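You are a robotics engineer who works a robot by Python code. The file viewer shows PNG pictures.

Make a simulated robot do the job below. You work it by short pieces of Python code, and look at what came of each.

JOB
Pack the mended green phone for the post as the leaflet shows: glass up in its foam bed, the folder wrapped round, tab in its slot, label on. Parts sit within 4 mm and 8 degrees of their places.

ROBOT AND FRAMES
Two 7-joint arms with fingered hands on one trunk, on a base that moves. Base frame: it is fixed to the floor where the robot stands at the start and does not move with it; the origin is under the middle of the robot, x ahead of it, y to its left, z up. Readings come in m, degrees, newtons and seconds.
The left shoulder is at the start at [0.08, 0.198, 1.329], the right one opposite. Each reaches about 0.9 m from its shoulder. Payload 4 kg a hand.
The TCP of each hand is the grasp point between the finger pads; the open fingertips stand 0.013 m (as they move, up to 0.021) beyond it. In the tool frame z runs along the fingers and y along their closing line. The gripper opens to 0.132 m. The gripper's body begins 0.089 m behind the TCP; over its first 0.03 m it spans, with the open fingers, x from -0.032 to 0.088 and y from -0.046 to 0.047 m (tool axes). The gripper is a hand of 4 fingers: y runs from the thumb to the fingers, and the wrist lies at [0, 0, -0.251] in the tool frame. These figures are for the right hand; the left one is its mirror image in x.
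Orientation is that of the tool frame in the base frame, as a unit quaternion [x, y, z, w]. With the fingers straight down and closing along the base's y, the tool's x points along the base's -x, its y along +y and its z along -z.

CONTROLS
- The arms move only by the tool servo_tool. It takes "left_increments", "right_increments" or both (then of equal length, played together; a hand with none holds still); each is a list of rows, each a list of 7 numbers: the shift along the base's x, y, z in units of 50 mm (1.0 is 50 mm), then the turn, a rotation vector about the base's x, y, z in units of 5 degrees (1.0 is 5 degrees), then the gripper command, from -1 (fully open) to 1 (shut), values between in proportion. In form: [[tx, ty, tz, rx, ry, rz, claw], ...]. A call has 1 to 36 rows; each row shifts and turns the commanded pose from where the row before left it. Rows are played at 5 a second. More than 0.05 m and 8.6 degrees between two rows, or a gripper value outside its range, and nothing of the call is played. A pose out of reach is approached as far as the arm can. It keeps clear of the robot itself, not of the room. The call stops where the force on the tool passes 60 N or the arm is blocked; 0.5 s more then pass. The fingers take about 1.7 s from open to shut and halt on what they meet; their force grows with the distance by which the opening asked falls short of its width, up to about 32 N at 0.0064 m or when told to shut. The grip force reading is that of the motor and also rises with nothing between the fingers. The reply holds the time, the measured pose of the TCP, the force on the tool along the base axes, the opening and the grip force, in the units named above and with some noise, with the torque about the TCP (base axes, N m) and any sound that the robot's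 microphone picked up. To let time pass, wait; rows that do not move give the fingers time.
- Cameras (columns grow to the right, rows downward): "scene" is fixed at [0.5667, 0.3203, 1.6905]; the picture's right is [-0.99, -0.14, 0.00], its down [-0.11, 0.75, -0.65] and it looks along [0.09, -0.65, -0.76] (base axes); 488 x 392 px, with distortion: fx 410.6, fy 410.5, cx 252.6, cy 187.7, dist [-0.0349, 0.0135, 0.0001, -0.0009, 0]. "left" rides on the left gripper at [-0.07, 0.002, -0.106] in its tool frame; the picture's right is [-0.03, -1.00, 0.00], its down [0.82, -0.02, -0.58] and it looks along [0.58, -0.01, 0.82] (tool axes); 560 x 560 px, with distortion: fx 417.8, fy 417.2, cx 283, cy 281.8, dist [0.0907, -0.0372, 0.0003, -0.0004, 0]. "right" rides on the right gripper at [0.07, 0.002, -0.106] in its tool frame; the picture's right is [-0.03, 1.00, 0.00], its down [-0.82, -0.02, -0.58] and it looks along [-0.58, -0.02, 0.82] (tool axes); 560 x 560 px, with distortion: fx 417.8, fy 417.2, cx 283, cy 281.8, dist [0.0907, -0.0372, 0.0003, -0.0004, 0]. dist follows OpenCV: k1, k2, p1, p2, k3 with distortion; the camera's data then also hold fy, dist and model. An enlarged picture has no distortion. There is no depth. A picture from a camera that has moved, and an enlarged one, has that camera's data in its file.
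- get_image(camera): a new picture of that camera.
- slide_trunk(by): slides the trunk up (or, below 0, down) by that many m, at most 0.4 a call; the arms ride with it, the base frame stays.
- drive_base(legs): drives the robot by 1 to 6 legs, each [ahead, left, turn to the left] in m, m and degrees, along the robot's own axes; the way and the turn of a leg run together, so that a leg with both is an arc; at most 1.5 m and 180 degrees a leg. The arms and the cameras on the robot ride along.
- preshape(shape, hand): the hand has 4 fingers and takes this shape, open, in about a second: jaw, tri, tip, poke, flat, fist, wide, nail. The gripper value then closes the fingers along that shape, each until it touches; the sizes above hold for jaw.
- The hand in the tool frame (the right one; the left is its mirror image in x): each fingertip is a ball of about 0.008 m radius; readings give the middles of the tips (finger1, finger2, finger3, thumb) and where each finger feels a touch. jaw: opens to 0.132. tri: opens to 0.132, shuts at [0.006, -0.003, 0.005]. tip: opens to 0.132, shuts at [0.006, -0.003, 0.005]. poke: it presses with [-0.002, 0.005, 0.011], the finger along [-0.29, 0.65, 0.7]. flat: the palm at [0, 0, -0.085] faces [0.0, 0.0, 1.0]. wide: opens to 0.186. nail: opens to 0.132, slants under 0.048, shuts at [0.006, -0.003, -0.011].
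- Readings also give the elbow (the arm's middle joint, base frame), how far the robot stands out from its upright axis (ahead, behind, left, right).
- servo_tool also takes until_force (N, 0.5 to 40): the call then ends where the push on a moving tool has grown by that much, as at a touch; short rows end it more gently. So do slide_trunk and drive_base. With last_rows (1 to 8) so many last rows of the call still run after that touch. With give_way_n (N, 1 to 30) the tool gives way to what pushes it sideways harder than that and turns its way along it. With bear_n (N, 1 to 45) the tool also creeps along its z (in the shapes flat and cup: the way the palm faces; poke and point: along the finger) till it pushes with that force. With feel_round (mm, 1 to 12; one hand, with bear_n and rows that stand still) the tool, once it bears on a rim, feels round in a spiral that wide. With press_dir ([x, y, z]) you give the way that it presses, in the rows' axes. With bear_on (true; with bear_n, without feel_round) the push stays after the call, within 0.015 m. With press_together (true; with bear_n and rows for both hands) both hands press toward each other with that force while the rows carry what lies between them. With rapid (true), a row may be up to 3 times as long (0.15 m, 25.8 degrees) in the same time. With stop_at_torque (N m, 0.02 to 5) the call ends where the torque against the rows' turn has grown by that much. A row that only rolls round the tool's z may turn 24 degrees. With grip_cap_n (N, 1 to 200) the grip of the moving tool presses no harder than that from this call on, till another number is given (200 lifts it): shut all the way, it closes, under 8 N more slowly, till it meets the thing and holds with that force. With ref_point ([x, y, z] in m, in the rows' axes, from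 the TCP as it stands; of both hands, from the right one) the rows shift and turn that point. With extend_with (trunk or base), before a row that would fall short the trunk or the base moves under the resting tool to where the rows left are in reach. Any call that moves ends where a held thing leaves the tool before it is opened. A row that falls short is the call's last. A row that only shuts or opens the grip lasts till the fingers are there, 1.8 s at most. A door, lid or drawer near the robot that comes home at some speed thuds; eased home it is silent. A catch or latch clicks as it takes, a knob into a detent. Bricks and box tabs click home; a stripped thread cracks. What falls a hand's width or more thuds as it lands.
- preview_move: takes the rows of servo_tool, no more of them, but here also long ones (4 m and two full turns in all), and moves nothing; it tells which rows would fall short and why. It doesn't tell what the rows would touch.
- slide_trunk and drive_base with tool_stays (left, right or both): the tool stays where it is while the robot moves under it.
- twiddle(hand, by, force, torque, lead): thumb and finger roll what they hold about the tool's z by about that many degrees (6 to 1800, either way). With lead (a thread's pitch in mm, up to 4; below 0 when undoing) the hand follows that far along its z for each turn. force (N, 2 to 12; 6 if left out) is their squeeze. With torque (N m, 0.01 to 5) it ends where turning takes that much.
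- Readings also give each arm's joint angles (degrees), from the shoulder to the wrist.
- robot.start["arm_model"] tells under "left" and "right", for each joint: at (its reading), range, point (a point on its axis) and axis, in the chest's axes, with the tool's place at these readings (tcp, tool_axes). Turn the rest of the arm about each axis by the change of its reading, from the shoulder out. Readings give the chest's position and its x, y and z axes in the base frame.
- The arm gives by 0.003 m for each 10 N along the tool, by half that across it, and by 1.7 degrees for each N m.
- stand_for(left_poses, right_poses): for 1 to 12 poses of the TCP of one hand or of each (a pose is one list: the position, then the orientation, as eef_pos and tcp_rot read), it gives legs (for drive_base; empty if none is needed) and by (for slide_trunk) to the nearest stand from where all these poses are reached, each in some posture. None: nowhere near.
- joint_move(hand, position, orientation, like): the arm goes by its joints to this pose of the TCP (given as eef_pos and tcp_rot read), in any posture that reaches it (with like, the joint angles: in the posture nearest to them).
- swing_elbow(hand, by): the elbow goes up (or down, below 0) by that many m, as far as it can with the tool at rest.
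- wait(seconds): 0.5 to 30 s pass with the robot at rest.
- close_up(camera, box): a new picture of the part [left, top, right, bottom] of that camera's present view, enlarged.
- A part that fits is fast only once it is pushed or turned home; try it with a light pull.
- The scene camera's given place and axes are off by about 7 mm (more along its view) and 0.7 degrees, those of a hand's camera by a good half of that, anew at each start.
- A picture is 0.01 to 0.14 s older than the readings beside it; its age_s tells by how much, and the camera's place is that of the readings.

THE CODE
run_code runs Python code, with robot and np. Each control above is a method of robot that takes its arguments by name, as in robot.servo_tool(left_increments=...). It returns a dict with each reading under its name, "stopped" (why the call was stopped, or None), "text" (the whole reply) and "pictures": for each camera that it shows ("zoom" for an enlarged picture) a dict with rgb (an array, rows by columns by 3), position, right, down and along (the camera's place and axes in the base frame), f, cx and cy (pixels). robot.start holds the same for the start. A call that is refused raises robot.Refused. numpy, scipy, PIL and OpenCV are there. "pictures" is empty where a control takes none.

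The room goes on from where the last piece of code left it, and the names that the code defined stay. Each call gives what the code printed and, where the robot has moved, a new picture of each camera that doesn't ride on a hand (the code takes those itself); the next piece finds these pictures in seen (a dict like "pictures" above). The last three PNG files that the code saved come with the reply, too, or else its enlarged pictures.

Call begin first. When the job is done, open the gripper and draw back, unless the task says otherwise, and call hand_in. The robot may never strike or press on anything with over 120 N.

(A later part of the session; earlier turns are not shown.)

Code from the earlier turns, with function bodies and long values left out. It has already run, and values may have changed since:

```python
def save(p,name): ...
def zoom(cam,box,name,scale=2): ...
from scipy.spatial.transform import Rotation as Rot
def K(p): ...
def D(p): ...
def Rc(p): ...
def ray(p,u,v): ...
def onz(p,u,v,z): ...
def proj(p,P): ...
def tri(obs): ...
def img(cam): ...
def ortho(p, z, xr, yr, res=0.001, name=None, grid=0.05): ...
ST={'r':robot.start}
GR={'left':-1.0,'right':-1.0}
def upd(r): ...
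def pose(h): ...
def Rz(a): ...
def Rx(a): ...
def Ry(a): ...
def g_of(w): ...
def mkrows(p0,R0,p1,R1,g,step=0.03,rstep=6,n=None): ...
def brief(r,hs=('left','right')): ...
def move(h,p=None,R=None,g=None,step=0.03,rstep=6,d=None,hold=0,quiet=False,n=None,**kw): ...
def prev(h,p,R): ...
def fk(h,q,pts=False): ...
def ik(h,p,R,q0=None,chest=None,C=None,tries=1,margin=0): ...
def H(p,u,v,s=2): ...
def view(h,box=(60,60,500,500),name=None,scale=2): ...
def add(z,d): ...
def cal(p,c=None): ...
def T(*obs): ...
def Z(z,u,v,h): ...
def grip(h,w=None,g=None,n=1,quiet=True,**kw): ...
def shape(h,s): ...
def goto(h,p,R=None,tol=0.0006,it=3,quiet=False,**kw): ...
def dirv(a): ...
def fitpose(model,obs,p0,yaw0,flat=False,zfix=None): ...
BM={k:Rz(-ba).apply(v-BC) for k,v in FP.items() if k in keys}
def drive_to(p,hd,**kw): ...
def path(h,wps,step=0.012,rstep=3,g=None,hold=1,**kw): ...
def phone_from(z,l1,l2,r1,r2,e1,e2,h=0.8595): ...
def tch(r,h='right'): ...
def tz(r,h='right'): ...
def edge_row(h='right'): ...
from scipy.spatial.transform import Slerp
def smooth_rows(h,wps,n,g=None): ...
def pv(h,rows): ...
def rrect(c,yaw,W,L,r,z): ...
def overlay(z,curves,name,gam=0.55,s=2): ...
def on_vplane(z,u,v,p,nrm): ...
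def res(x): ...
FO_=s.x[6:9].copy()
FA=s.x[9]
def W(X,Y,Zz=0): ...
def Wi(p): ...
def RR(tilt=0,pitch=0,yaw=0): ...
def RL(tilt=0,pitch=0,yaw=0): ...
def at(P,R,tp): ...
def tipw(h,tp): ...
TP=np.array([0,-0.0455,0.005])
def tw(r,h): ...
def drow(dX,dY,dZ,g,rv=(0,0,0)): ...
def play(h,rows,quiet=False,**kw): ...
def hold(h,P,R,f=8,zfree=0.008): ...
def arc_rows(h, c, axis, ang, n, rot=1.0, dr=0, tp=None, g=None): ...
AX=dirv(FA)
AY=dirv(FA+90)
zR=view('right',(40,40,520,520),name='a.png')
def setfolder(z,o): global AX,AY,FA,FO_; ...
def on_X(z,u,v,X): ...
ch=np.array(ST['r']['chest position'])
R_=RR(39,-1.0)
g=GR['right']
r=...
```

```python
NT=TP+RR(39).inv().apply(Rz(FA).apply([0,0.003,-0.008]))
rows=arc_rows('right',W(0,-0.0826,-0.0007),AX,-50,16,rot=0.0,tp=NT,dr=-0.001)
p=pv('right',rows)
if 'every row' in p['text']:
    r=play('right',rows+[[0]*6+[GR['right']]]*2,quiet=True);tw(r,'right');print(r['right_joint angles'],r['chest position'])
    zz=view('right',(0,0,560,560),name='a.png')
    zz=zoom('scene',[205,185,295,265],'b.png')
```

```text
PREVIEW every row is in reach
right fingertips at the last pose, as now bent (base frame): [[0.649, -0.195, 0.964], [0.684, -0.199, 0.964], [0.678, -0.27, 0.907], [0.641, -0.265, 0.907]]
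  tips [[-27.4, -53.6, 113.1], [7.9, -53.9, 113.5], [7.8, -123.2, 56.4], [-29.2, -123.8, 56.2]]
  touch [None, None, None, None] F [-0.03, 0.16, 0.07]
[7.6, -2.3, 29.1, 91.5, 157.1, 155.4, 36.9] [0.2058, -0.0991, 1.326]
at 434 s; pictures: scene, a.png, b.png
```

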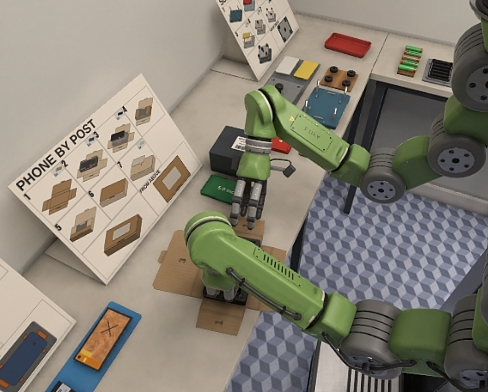

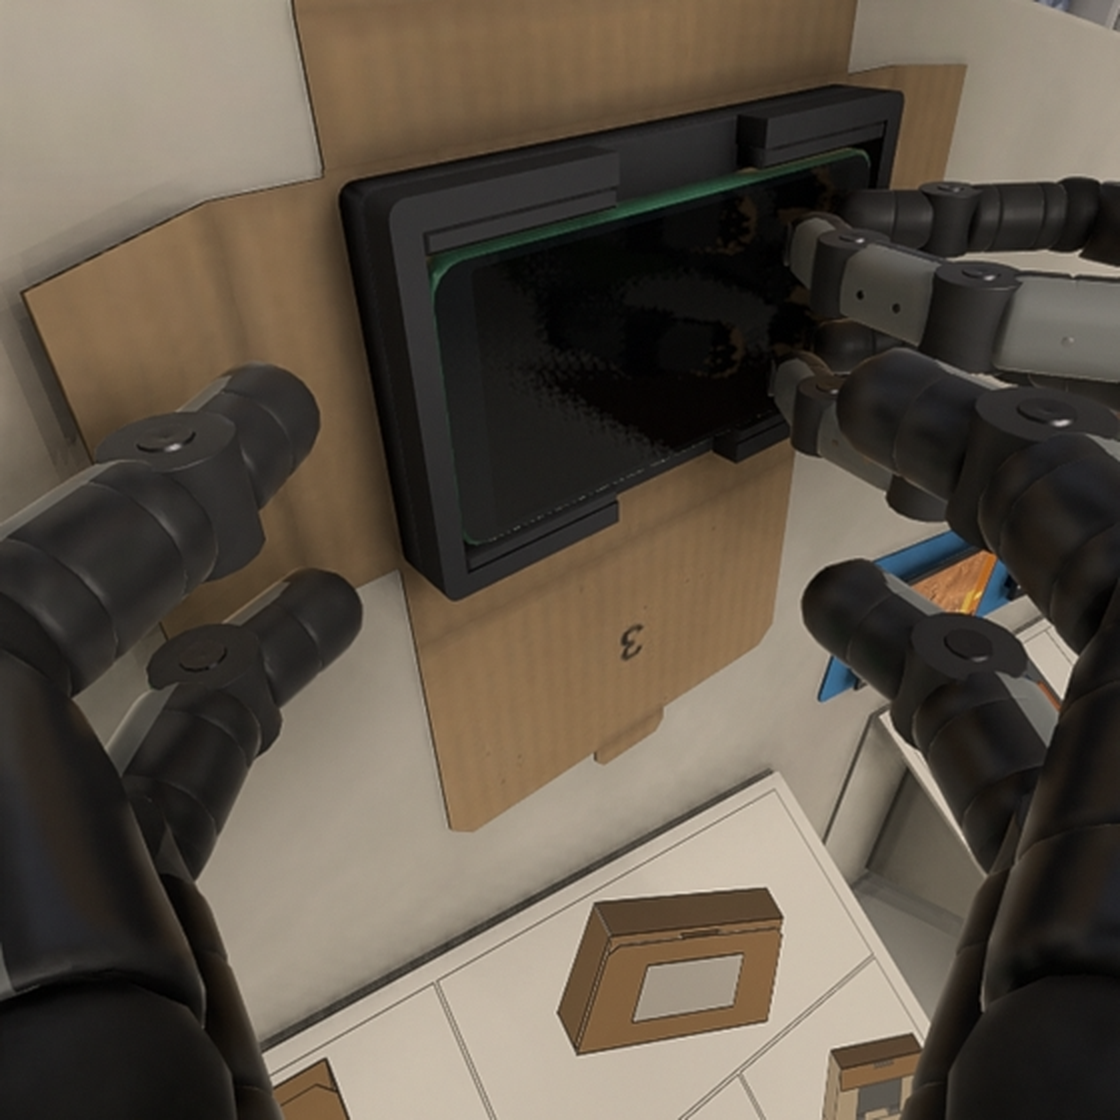

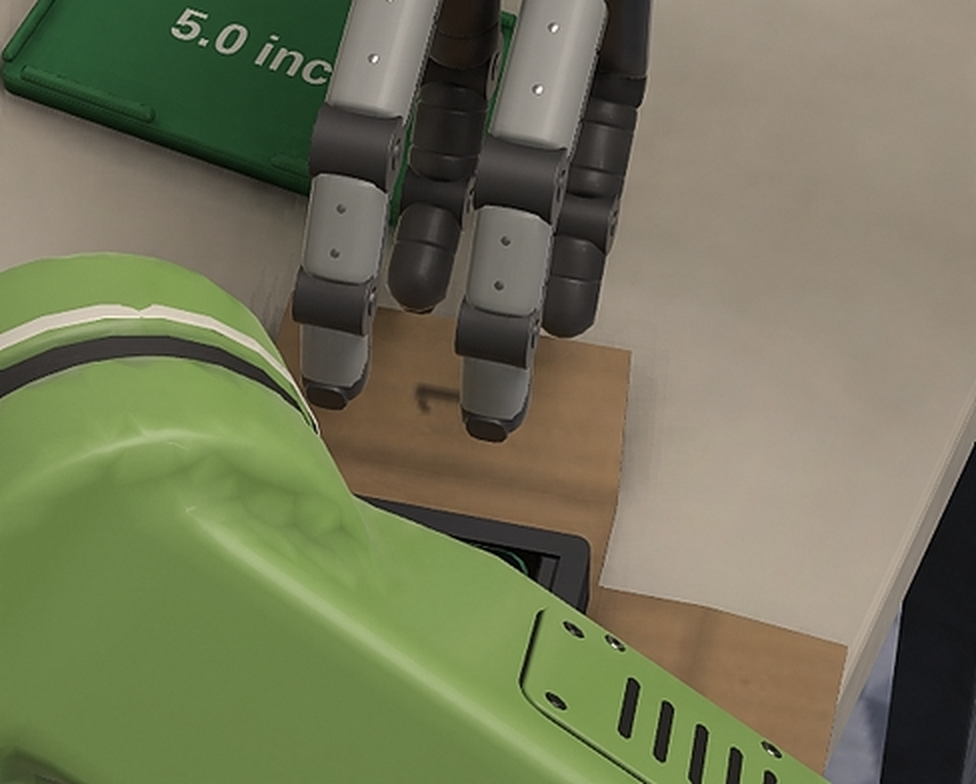

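```python
zS=zz=view('right',(0,0,560,560))
setfolder(zS,{'base_fr':(324,176),'base_br':(400,570),'lid_r1':(449,827),'lid_r2':(472,831),'tab_r0':(594,756),'L_tip_f':(966,65),'lid_l1':(774,622)})
print(on_X(zS,22,293,-0.0442),on_X(zS,203,202,-0.0484))
print('foam',Wi(Z(zS,425,232,0.8733)),Wi(Z(zS,468,570,0.8733)))
```

```text
pose [ 0.6815 -0.1437  0.8515] [-4.7926  0.     -0.    ] rms px 1.04
[-0.0442 -0.1431  0.0182] [-0.0484 -0.1082  0.0028]
foam [-0.0399 -0.0744  0.0218] [ 0.0408 -0.0749  0.0218]
at 434 s; pictures: scene, 452_zoom.png
```

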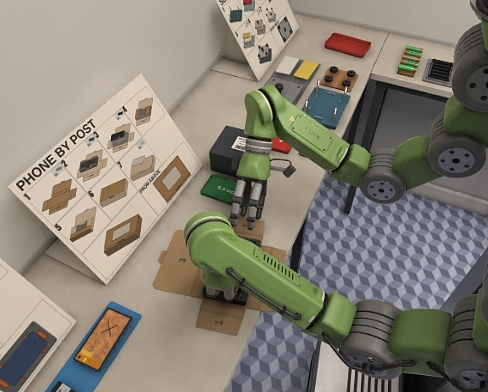

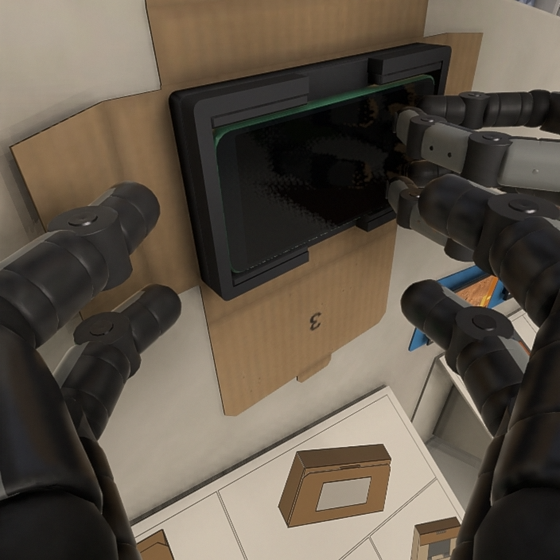

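```python
def tpath(h,tp,wps,step=0.004,rstep=3,hold=2,quiet=True,**kw):
    # wps: ((X,Y,Z) in folder frame for tool point tp, R)
    p0,R0=pose(h);out=[];q0=p0+R0.apply(tp);rows=[];g=kw.pop('g',GR[h]);pp,Rp=p0,R0
    for P,R in wps:
        if R is None: R=R0
        q1=W(*P);n=int(max(1,np.ceil(np.linalg.norm(q1-q0)/step),np.ceil(np.degrees((R*R0.inv()).magnitude())/rstep)))
        sl=Slerp([0,1],Rot.concatenate([R0,R]))
        for i in range(1,n+1):
            R1=sl(i/n);p1=q0+(q1-q0)*i/n-R1.apply(tp);rows+=mkrows(pp,Rp,p1,R1,g,n=1);pp,Rp=p1,R1
        q0,R0=q1,R
    r=play(h,rows+[[0]*6+[g]]*hold,quiet=quiet,**kw);tw(r,h);return r
r=tpath('right',TP,[((-0.005,-0.175,0.06),RR(32))],step=0.012)
grip('right',0.045,n=2)
TP2=np.array([0,-0.0305,0.005])
r=tpath('right',TP2,[((-0.008,-0.159,0.04),RR(32,-1)),((-0.008,-0.158,0.0105),None)],step=0.005)
r=tpath('right',TP2,[((-0.006,-0.135,0.0105),None),((-0.003,-0.112,0.013),None)],step=0.003)
save(img('right'),'a.png')
r=tpath('right',TP2,[((0,-0.098,0.017),None),((0,-0.093,0.018),None)],step=0.002)
zz=view('right',(0,0,560,560),name='b.png')
```

```text
tips [[-20.0, -98.9, 107.1], [15.3, -98.8, 107.1], [15.5, -174.1, 58.3], [-21.5, -175.1, 58.6]]
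  touch [None, None, None, None] F [-0.1, -0.16, -0.13]
  tips [[-28.9, -107.6, 41.7], [8.1, -107.6, 43.9], [8.1, -157.9, 11.5], [-28.8, -159.4, 9.4]]
  touch [None, None, None, None] F [0.27, 0.04, 0.03]
  tips [[-22.3, -60.9, 44.3], [14.6, -60.9, 46.4], [14.6, -111.4, 14.3], [-21.3, -111.6, 14.3]]
  touch [None, None, [14.8, -106.5, 18.0], [-21.3, -104.8, 16.8]] F [-0.41, -2.0, 0.0]
  tips [[-17.9, -41.0, 48.1], [19.1, -41.0, 50.2], [19.1, -91.4, 18.1], [-16.7, -92.4, 15.3]]
  touch [None, None, [19.4, -85.4, 19.0], [-16.5, -84.7, 15.9]] F [-0.56, -1.17, -0.08]
at 449 s; pictures: scene, a.png, b.png
```

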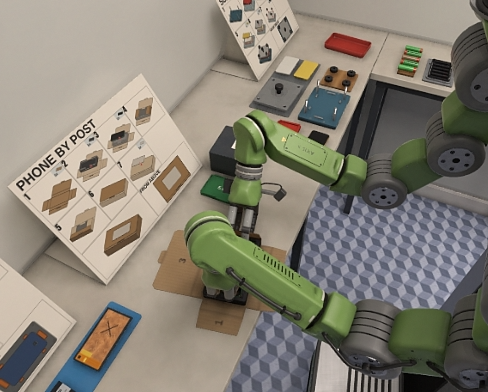

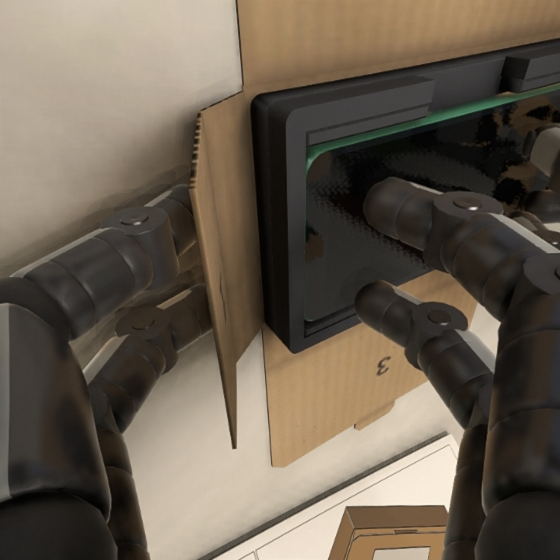

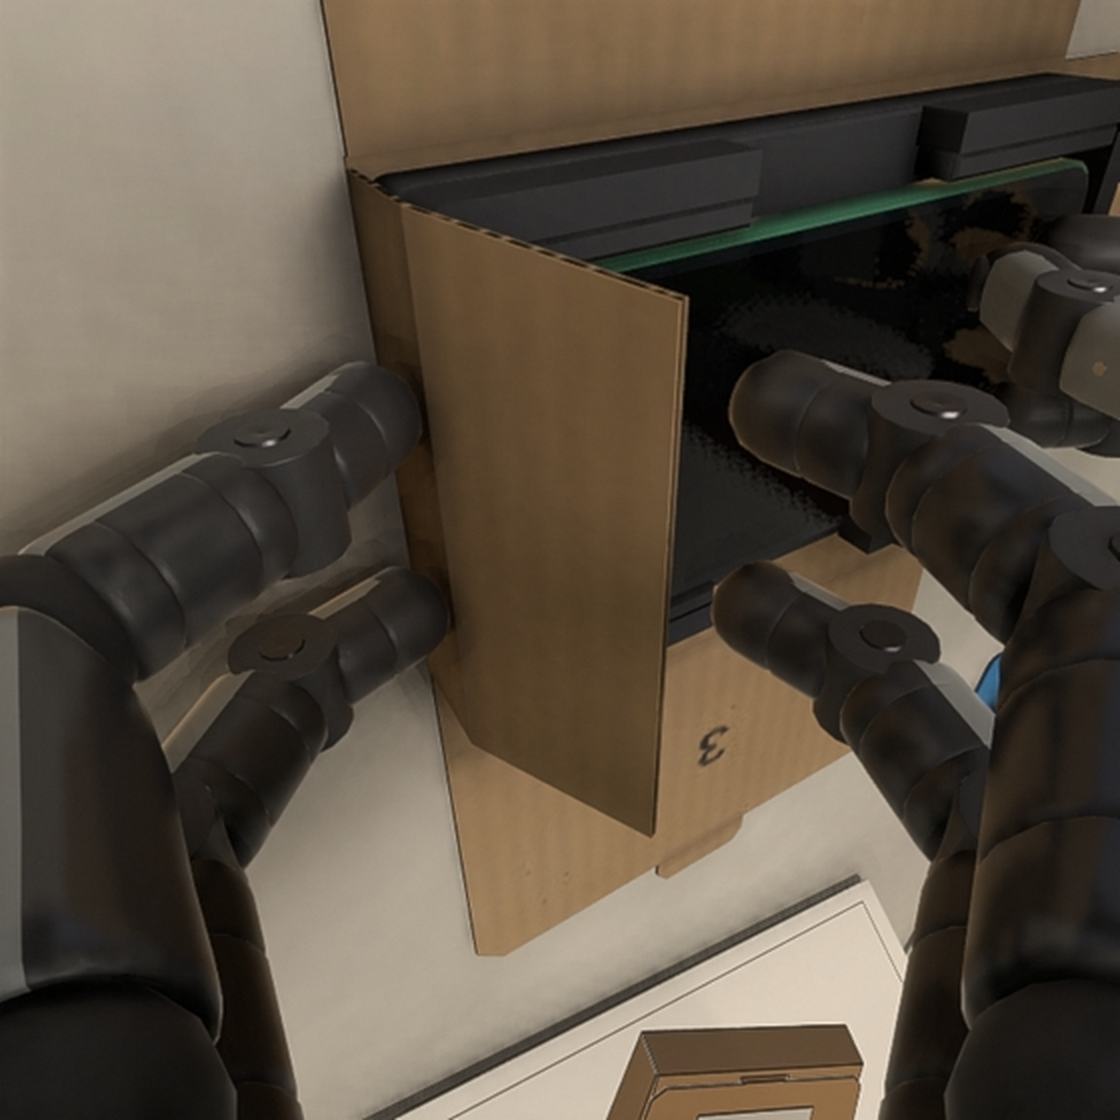

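```python
r=tpath('right',TP2,[((0,-0.0895,0.018),None)],step=0.001,hold=4)
r=tpath('right',TP2,[((0,-0.0905,0.029),None),((0,-0.083,0.040),None),((0,-0.070,0.043),None),((0,-0.064,0.037),None)],step=0.003)
save(img('right'),'a.png')
r=play('right',[[0]*6+[GR['right']]]*14,bear_n=5,press_dir=[0,0,-1],quiet=True);tw(r,'right')
zz=view('right',(0,0,560,560),name='b.png')
```

```text
tips [[-21.6, -39.5, 48.4], [15.3, -39.5, 50.5], [16.1, -90.7, 17.4], [-21.3, -91.2, 17.3]]
  touch [None, None, [15.4, -83.7, 17.4], [-21.3, -83.8, 16.8]] F [-0.05, -2.14, -0.18]
  tips [[-18.7, -11.3, 67.9], [18.3, -11.4, 70.0], [18.8, -62.6, 36.9], [-18.4, -62.9, 35.7]]
  touch [None, None, None, [-22.7, -60.9, 26.8]] F [0.07, -0.02, 0.57]
  tips [[-18.9, -11.4, 64.3], [18.1, -11.4, 66.4], [18.8, -62.6, 33.3], [-17.8, -62.8, 33.8]]
  touch [None, None, None, [-21.8, -59.7, 24.6]] F [0.35, -0.47, 3.41]
at 458 s; pictures: scene, a.png, b.png
```

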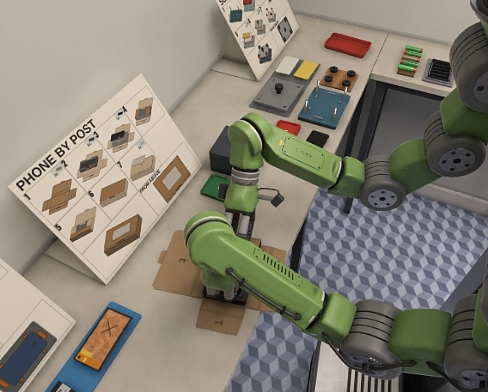

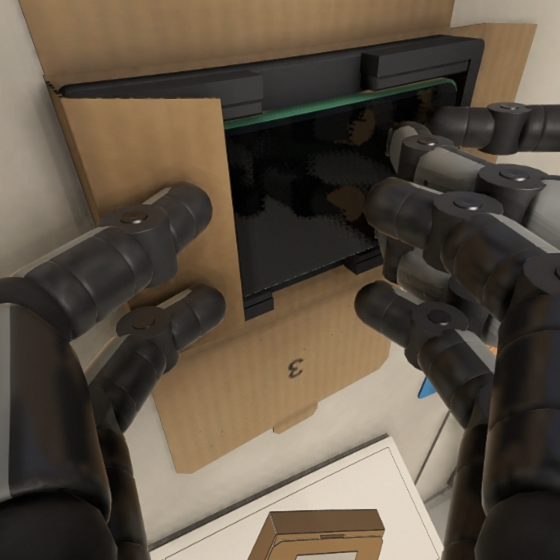

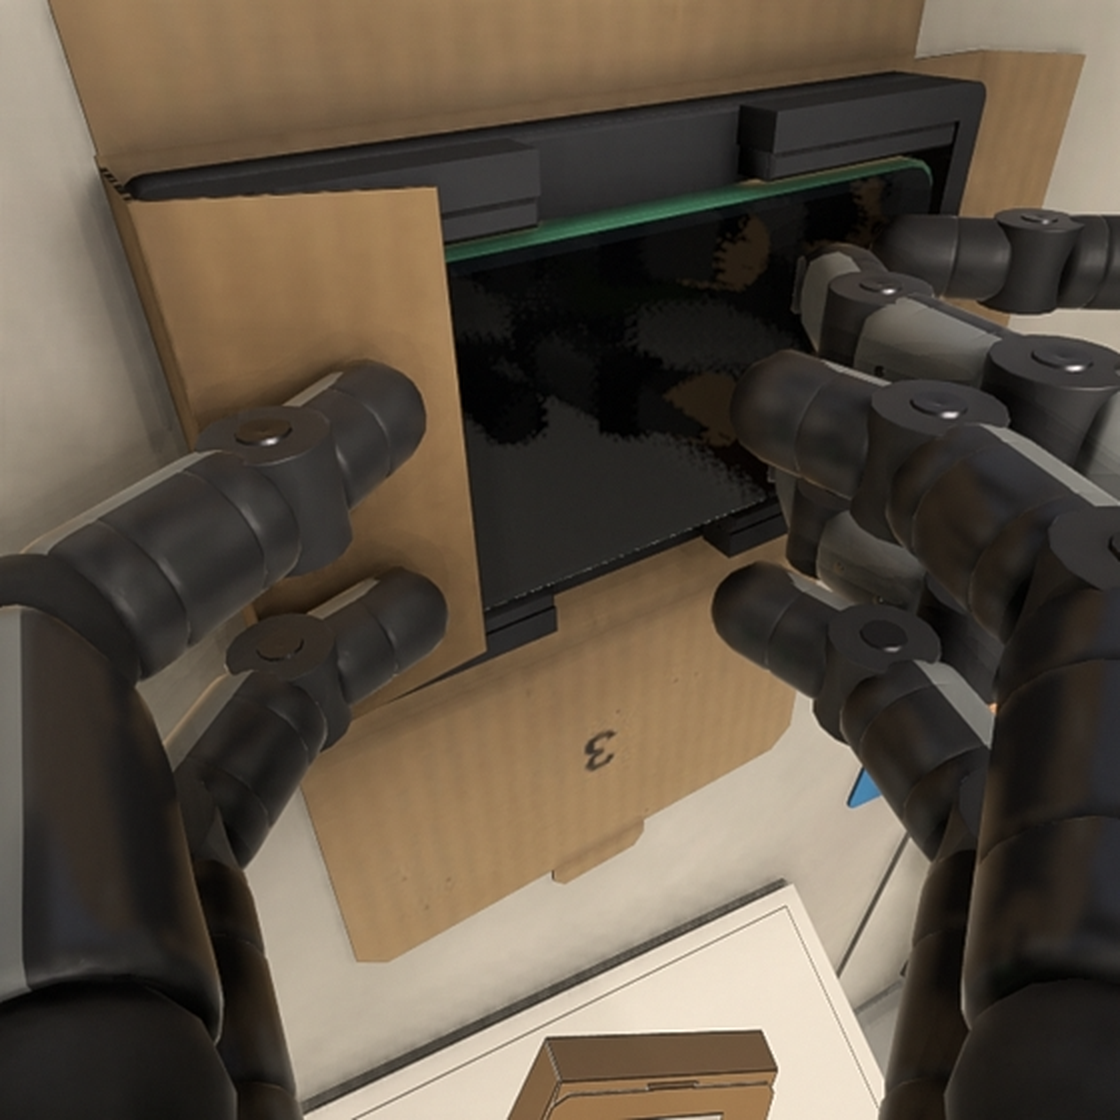

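```python
r=play('right',[[0]*6+[GR['right']]]*25,bear_n=8,press_dir=[0,0,-1],quiet=True);tw(r,'right')
r=tpath('right',TP2,[((0,-0.07,0.075),None)],step=0.006)
move('left',W(-0.02,0.13,0.10),RL(-15),step=0.012,quiet=True) if not move('left',d=[0,0,0.03],step=0.008,quiet=True)['stopped'] else None
grip('right',0.13,n=2)
r=goto('right',W(-0.07,-0.06,0.10),RR(0,-10),quiet=True)
zR=view('right',(20,20,540,540),name='a.png')
```

```text
tips [[-18.7, -10.8, 62.2], [18.3, -10.9, 64.3], [19.0, -62.1, 31.2], [-17.4, -61.5, 32.0]]
  touch [None, None, None, [-21.3, -59.3, 23.9]] F [0.19, 0.39, 7.72]
  tips [[-18.1, -19.3, 102.7], [18.9, -19.4, 104.9], [19.6, -70.5, 71.7], [-16.6, -69.8, 71.2]]
  touch [None, None, None, None] F [0.37, -0.18, -0.19]
at 475 s; pictures: scene, a.png
```

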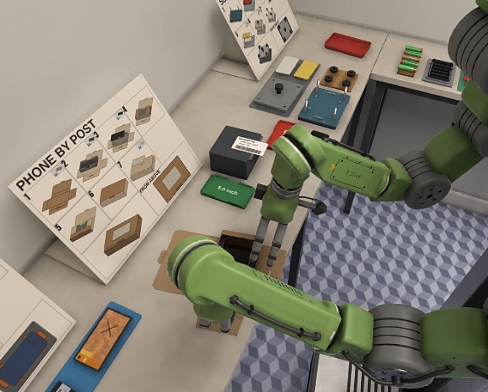

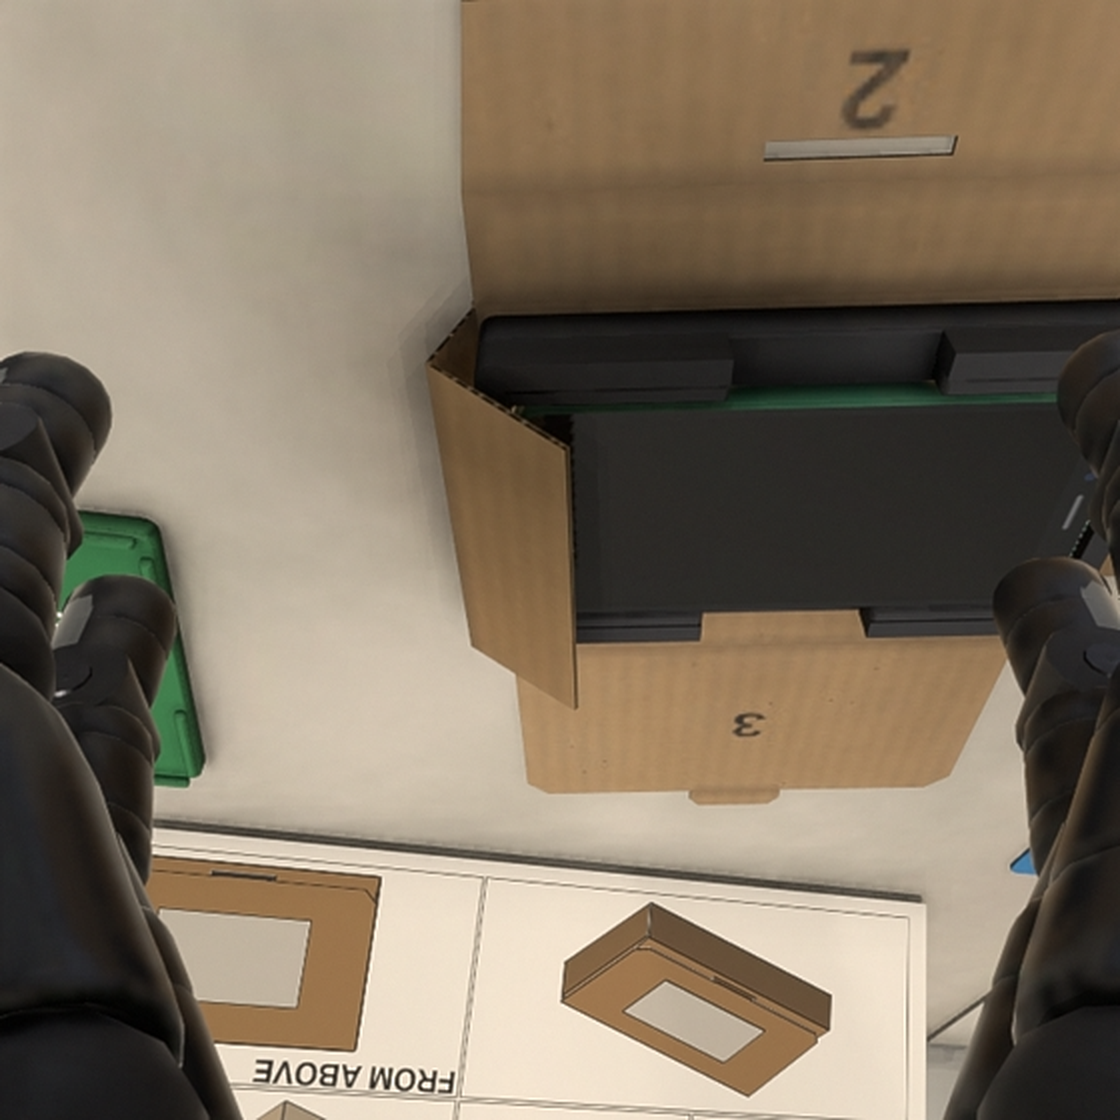

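```python
setfolder(zR,{'base_fr':(472,305),'slot_r_in':(764,160),'slot_l_in':(953,154),'lid_r1':(527,781),'lid_r2':(546,793),'tab_r0':(688,791),'lid_l1':(949,777),'lid_l2':(927,786)})
a=on_X(zR,428,362,-0.0484);b=on_X(zR,568,448,-0.0442);print(a,b,on_X(zR,576,709,0.0442))
print('wall',np.degrees(np.arctan2(a[2],-(a[1]+0.083))),'flap',np.degrees(np.arctan2(b[2]-a[2],-(b[1]-a[1]))))
print('foam',Wi(Z(zR,700,640,0.8733)),Wi(Z(zR,866,637,0.8733)))
```

```text
pose [ 0.6807 -0.1433  0.8515] [-4.9762  0.     -0.    ] rms px 0.79
[-0.0484 -0.0916  0.0225] [-0.0442 -0.0616  0.0483] [ 0.0442 -0.0618  0.0485]
wall 69.07899242165038 flap 139.3582036611748
foam [ 0.0489 -0.0253  0.0218] [0.0493 0.0229 0.0218]
at 475 s; pictures: none, as the robot has not moved
```

```python
r=move('right',W(0.0,-0.07,0.10),RR(10),quiet=True)
grip('right',0.012,n=3)
TP0=np.array([0,-0.014,0.005])
r=tpath('right',TP0,[((0,-0.080,0.06),RR(10)),((0,-0.066,0.040),None)],step=0.004)
r=move('right',d=[0,0,-0.012],step=0.002,until_force=2.5,quiet=True)
r=play('right',[[0]*6+[GR['right']]]*10,bear_n=9,bear_on=True,press_dir=[0,0,-1],quiet=True);tw(r,'right')
grip('left',0.075,n=3)
R_=RL(-37,0)
r=move('left',at(W(-0.005,0.158,0.045),R_,TP),R_,quiet=True)
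r=goto('left',at(W(-0.005,0.157,0.014),R_,TP),R_,step=0.008,quiet=True,it=1)
r=move('left',d=[0,0,-0.012],step=0.002,until_force=1.5,quiet=True)
g=GR['left']
r=play('left',[[0]*6+[g]]*8,bear_n=2.5,press_dir=[0,0,-1],quiet=True);tw(r,'left');print(r['left_joint angles'],r['chest position'])
zz=view('left',(0,0,560,560),name='a.png')
```

```text
tips [[-15.7, -38.4, 44.5], [19.8, -38.1, 45.9], [19.7, -65.1, 40.6], [-16.7, -64.7, 40.0]]
  touch [None, None, None, None] F [0.34, -0.26, 0.18]
t=484.6 stop=stopped in row 6 (right hand): the force on the tool changed by as much as was asked; the commanded pose now lies on the row's line, as far along as the tool got
 right p=[ 0.6801 -0.196   0.8918] q=[0.043 0.996 0.084 0.005] F=[0.5, 0.6, 1.1] M=[-0.02, 0.05, 0.0] w=0.0129 gf=0.1
  # right_touch: [-, -, -, [0.017, -0.0157, 0.0142]] | right joints allow a turn about the tool's z of: [120.0, -240.0] | stopped in row 6 (right hand): the force on the tool changed by as much as was asked; the commanded pose now lies on the row's line, as far along as the tool got
  tips [[-13.4, -39.1, 37.3], [22.1, -38.8, 38.7], [22.5, -67.5, 31.6], [-14.1, -66.2, 31.9]]
  touch [None, None, None, [-14.9, -65.1, 22.9]] F [-1.31, -0.58, 8.45]
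t=494.5 stop=stopped in row 6 (left hand): the force on the tool changed by as much as was asked; the commanded pose now lies on the row's line, as far along as the tool got
 left p=[ 0.6862 -0.02    0.8909] q=[ 0.948 -0.041 -0.014  0.316] F=[-0.8, 0.5, 0.2] M=[0.0, -0.02, -0.03] w=0.0746 gf=0.0
  # right_still pressing with: 9 | right_touch: [-, -, -, [0.0215, -0.015, 0.0145]] | left joints allow a turn about the tool's z of: [200.0, -130.0] | stopped in row 6 (left hand): the force on the tool changed by as much as was asked; the commanded pose now lies on the row's line, as far along as the tool got
  tips [[-22.6, 84.6, 62.3], [13.8, 84.4, 61.9], [13.8, 156.0, 8.2], [-23.6, 156.9, 8.1]]
  touch [None, None, None, [-24.0, 155.0, -1.3]] F [0.18, 0.08, 2.45]
[11.3, -3.2, 27.9, 81.6, 164.2, 140.5, 37.1] [0.2064, -0.0998, 1.3473]
at 497 s; pictures: scene, a.png
```

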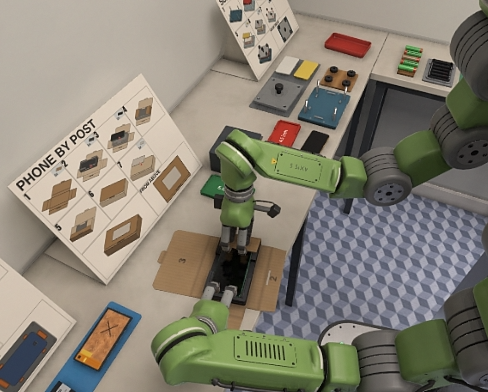

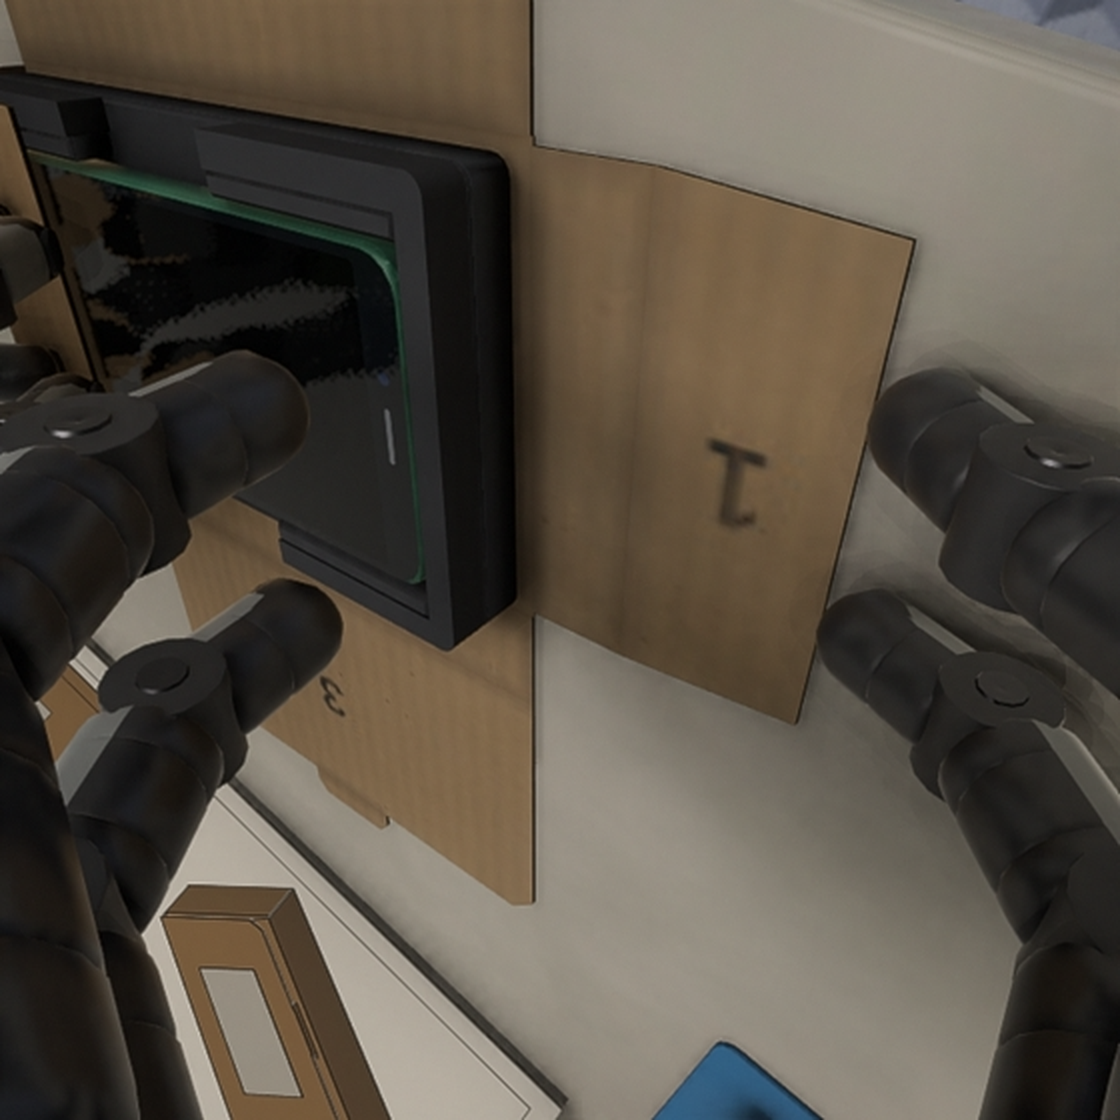

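```python
p=tipw('left',TP)
r=tpath('left',TP,[((p[0],p[1],p[2]+0.001),RL(-35.5,-0.7))],hold=0)
r=play('left',[[0]*6+[g]]*5+[drow(0,-0.001,0,g)]*5+[[0]*6+[g]]*3,bear_n=2.5,press_dir=[0,0,-1],quiet=True);tw(r,'left')
for i in range(6):
    r=play('left',[drow(0,-0.001,0,g)]*2+[[0]*6+[g]]*3,bear_n=2.5,press_dir=[0,0,-1],quiet=True);tw(r,'left')
    if 'left_mean force' not in r or np.array(r['left_mean force'])@AY>3.5: break
print(r['left_joint angles'])
NTL=TP+RL(-35.5).inv().apply(Rz(FA).apply([0,-0.003,-0.008]))
rows=arc_rows('left',W(0,0.0826,-0.0007),AX,55,16,rot=-0.08,tp=NTL,dr=-0.002)
p=pv('left',rows)
if 'every row' not in p['text']:
    rows=arc_rows('left',W(0,0.0826,-0.0007),AX,55,16,rot=0,tp=NTL,dr=-0.002);p=pv('left',rows)
if 'every row' in p['text']:
    r=play('left',rows+[[0]*6+[g]]*2,quiet=True);tw(r,'left')
zS=view('left',(0,0,560,560),name='a.png')
```

```text
tips [[-23.6, 83.5, 61.1], [12.8, 83.3, 60.8], [13.0, 155.9, 8.5], [-24.3, 157.8, 7.3]]
  touch [None, None, None, [-25.2, 156.3, -2.4]] F [0.3, 0.4, 2.3]
  tips [[-22.8, 77.4, 60.9], [13.6, 77.2, 60.6], [13.8, 149.9, 8.5], [-23.5, 151.8, 7.3]]
  touch [None, None, None, [-21.8, 149.6, -1.8]] F [0.07, 0.44, 1.18]
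  tips [[-23.9, 76.4, 60.8], [12.5, 76.2, 60.6], [12.0, 149.8, 7.0], [-24.6, 149.1, 8.5]]
  touch [None, None, [15.8, 147.1, -0.8], [-23.5, 147.9, -1.5]] F [0.07, 1.14, 1.87]
  tips [[-22.6, 75.2, 59.8], [13.8, 75.1, 59.5], [13.2, 148.9, 5.7], [-23.6, 148.3, 7.9]]
  touch [None, None, [14.0, 145.3, -2.1], [-23.8, 147.8, -2.3]] F [0.65, 2.73, 2.65]
  tips [[-22.7, 74.4, 60.3], [13.7, 74.3, 60.1], [13.1, 148.4, 6.7], [-24.4, 148.1, 7.3]]
  touch [None, None, [13.1, 145.5, -2.0], [-22.7, 147.9, -1.8]] F [0.2, 5.35, 2.82]
[9.0, -3.9, 28.0, 83.2, 163.7, 138.8, 40.3]
PREVIEW every row is in reach
left fingertips at the last pose, as now bent (base frame): [[0.662, -0.093, 0.966], [0.698, -0.096, 0.966], [0.704, -0.026, 0.907], [0.667, -0.024, 0.908]]
  tips [[-22.6, 49.7, 114.1], [13.8, 49.6, 114.1], [13.8, 117.1, 55.7], [-24.0, 118.9, 55.4]]
  touch [None, None, None, None] F [-0.42, -0.01, 0.12]
at 510 s; pictures: scene, a.png
```

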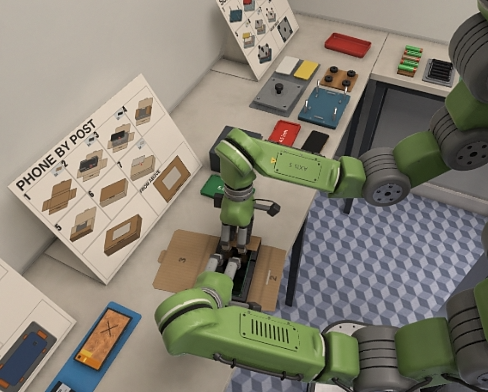

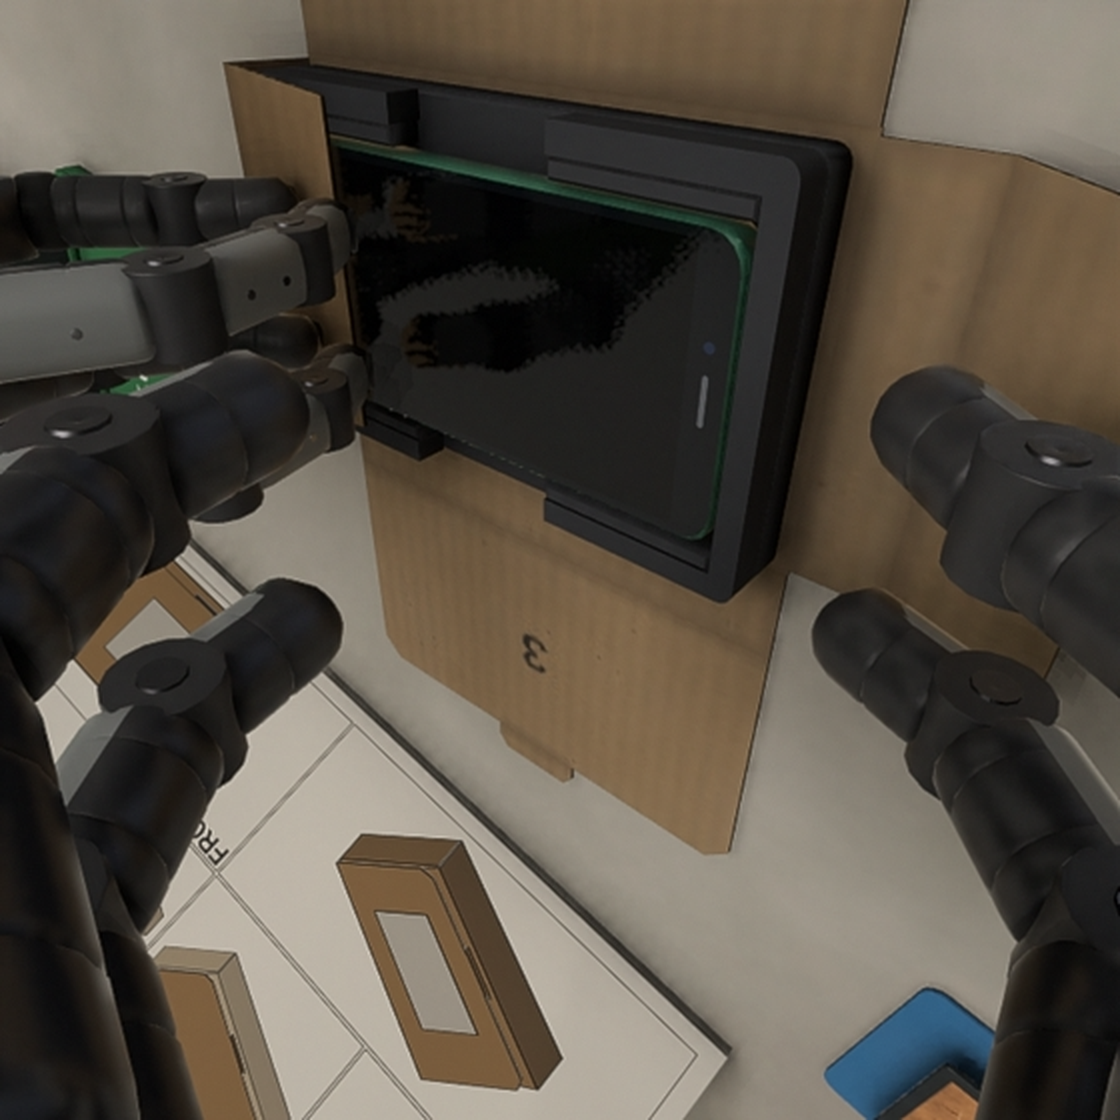

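```python
r=tpath('left',TP,[((-0.005,0.175,0.06),RL(-30))],step=0.012)
zS=view('left',(0,0,560,560),name='a.png')
```

```text
tips [[-24.0, 96.1, 107.2], [12.4, 96.1, 106.4], [11.3, 171.9, 59.4], [-26.5, 173.7, 60.2]]
  touch [None, None, None, None] F [-0.03, 0.2, -0.02]
at 512 s; pictures: scene, a.png
```

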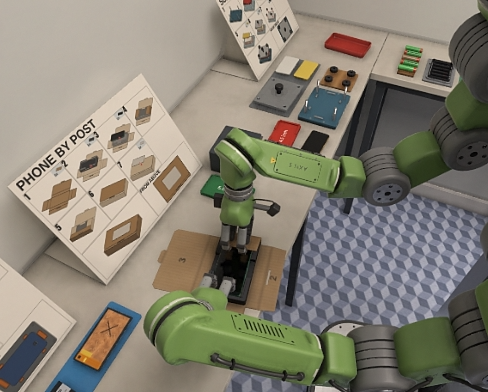

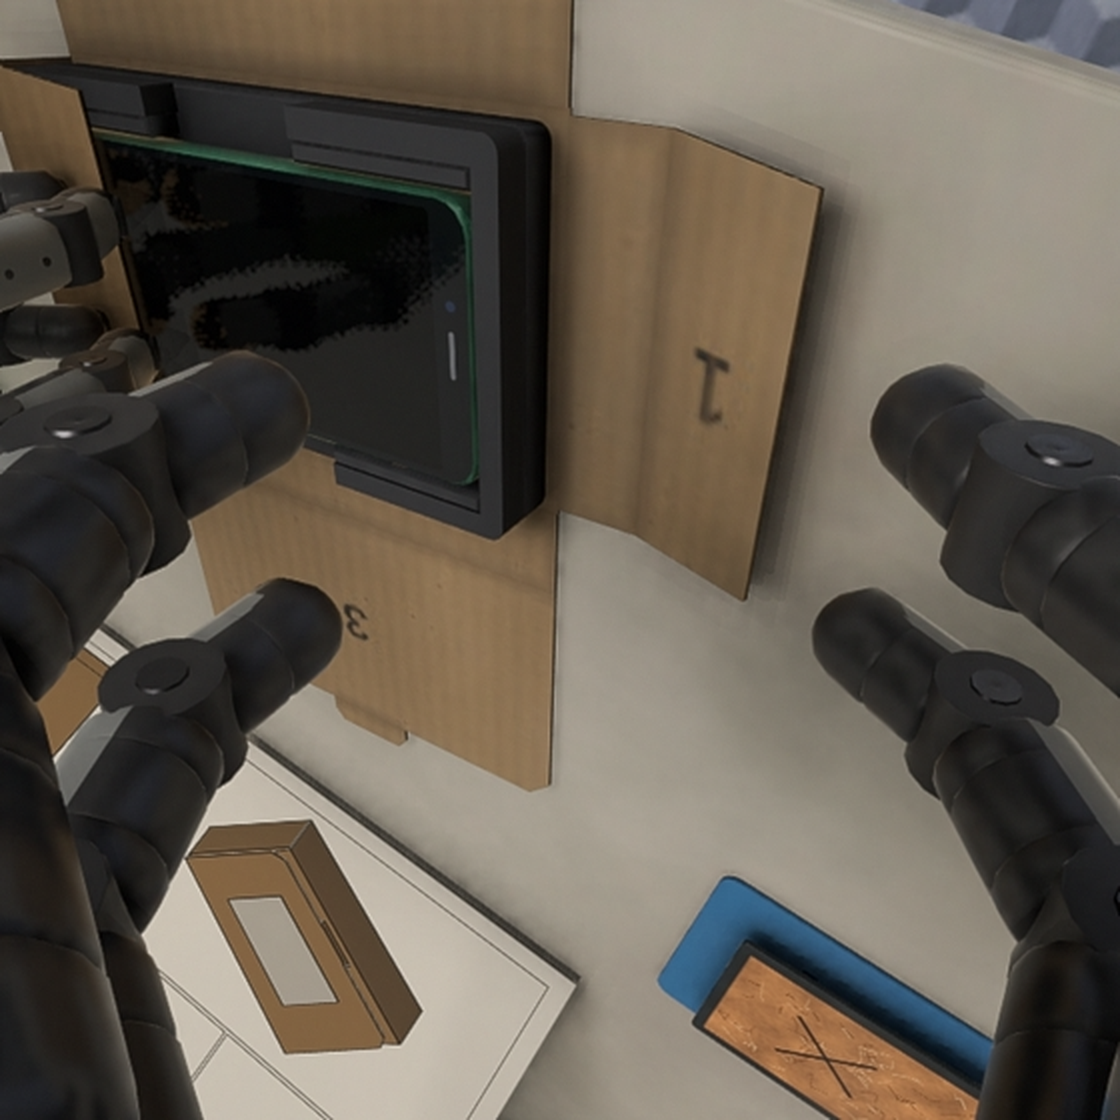

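```python
setfolder(zS,{'base_fl':(571,115),'base_bl':(557,511),'lid_l1':(549,785),'lid_l2':(531,790),'tab_l0':(406,731),'tab_r0':(337,696),'base_fr':(72,59)})
b=on_X(zS,822,187,-0.0442);print(b,on_X(zS,675,128,-0.0484),on_X(zS,744,599,0.0442))
print('foam',Wi(Z(zS,471,167,0.8733)),Wi(Z(zS,480,514,0.8733)))
if b[2]>0.014:
    grip('left',0.045,n=2)
    r=tpath('left',TP2,[((-0.003,0.159,0.04),RL(-31,-0.7)),((-0.003,0.158,0.0105),None)],step=0.005)
    r=tpath('left',TP2,[((0,0.135,0.0105),None),((0,0.112,0.013),None),((0,0.098,0.017),None)],step=0.003)
    r=tpath('left',TP2,[((0,0.0925,0.018),None)],step=0.0015)
    zz=view('left',(0,0,560,560),name='a.png')
```

```text
pose [ 0.6831 -0.1468  0.8515] [-3.9827  0.     -0.    ] rms px 0.93
[-0.0442  0.1427  0.017 ] [-0.0484  0.1079  0.0019] [0.0442 0.1423 0.0166]
foam [-0.04    0.0728  0.0218] [0.0421 0.0724 0.0218]
  tips [[-20.3, 105.3, 41.0], [15.9, 105.2, 42.2], [16.3, 157.4, 11.0], [-20.8, 157.3, 10.0]]
  touch [None, None, None, None] F [-0.05, 0.15, -0.12]
  tips [[-17.8, 45.6, 47.7], [18.4, 45.5, 48.9], [18.9, 97.8, 17.9], [-18.2, 97.8, 16.9]]
  touch [None, None, [18.2, 90.5, 19.4], [-17.3, 90.5, 19.7]] F [-0.06, 0.54, -0.31]
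  tips [[-19.6, 41.0, 48.2], [16.6, 40.8, 49.3], [17.1, 93.5, 16.7], [-19.3, 93.6, 16.8]]
  touch [None, None, [17.0, 84.6, 18.6], [-18.9, 86.9, 17.1]] F [0.4, 1.19, -0.18]
at 523 s; pictures: scene, a.png
```

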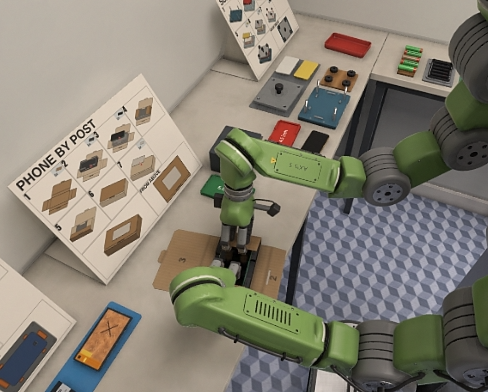

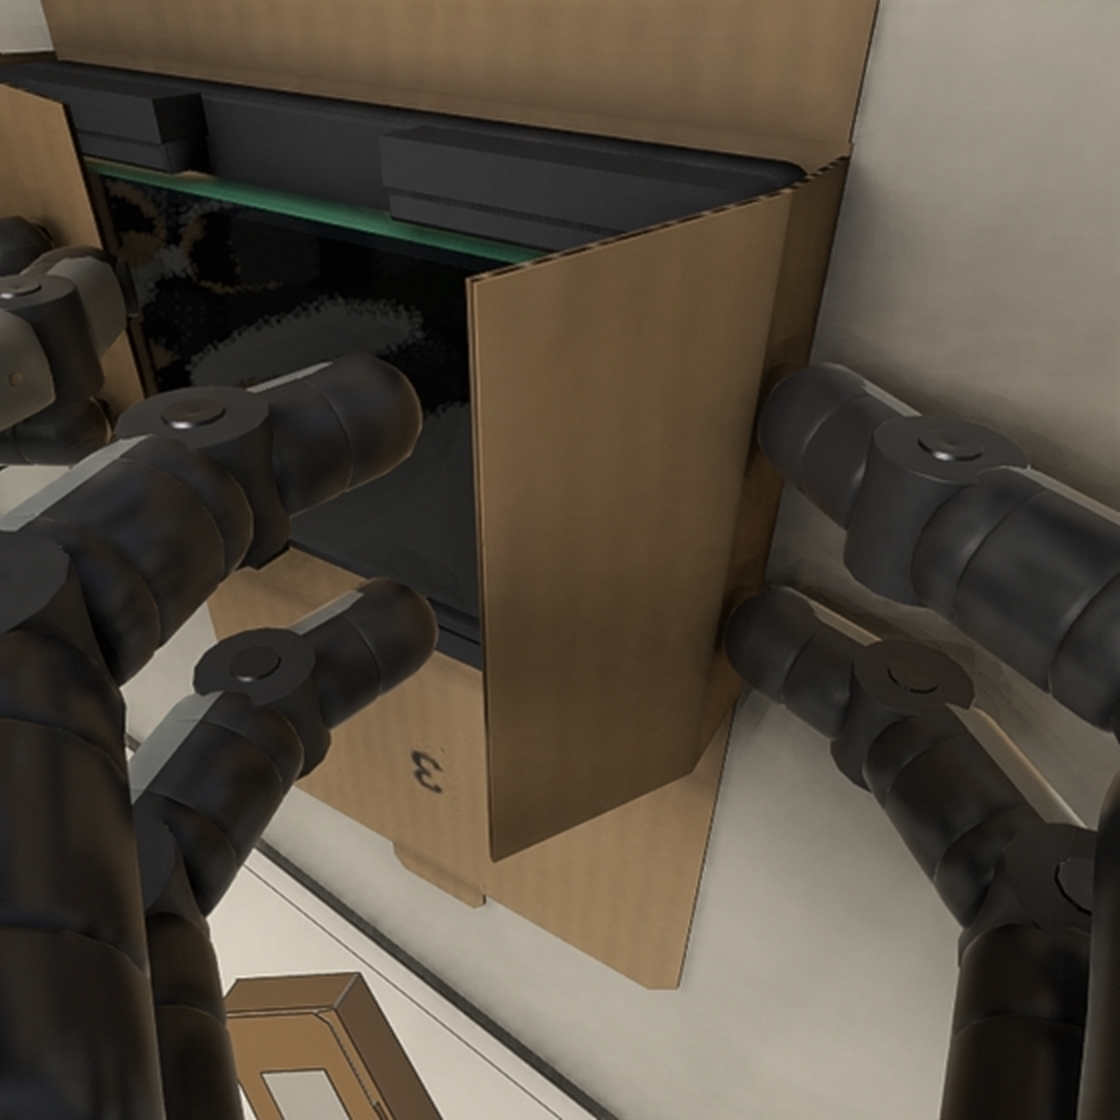

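```python
r=tpath('left',TP2,[((0,0.0875,0.018),None)],step=0.001,hold=4)
r=tpath('left',TP2,[((0,0.0895,0.029),None),((0,0.083,0.040),None),((0,0.070,0.043),None),((0,0.065,0.037),None)],step=0.003)
r=play('left',[[0]*6+[GR['left']]]*30,bear_n=7,press_dir=[0,0,-1],quiet=True);tw(r,'left')
zz=view('left',(0,0,560,560),name='a.png')
zz=view('right',(0,0,560,560),name='b.png')
```

```text
tips [[-18.8, 36.3, 46.9], [17.4, 36.2, 48.1], [17.8, 88.9, 15.6], [-18.7, 88.6, 16.7]]
  touch [None, None, [17.0, 82.6, 14.9], [-19.6, 82.3, 13.9]] F [-0.03, 4.3, 1.1]
  tips [[-17.4, 11.7, 67.5], [18.7, 11.5, 68.7], [19.3, 64.2, 36.2], [-16.5, 62.7, 37.1]]
  touch [None, None, None, [-21.6, 60.8, 27.2]] F [-0.14, 0.19, 1.07]
  tips [[-18.0, 12.1, 63.8], [18.2, 12.0, 64.9], [18.6, 64.7, 32.5], [-18.7, 63.1, 33.6]]
  touch [None, None, None, [-19.0, 62.2, 23.5]] F [-0.75, -0.41, 6.22]
at 537 s; pictures: scene, a.png, b.png
```

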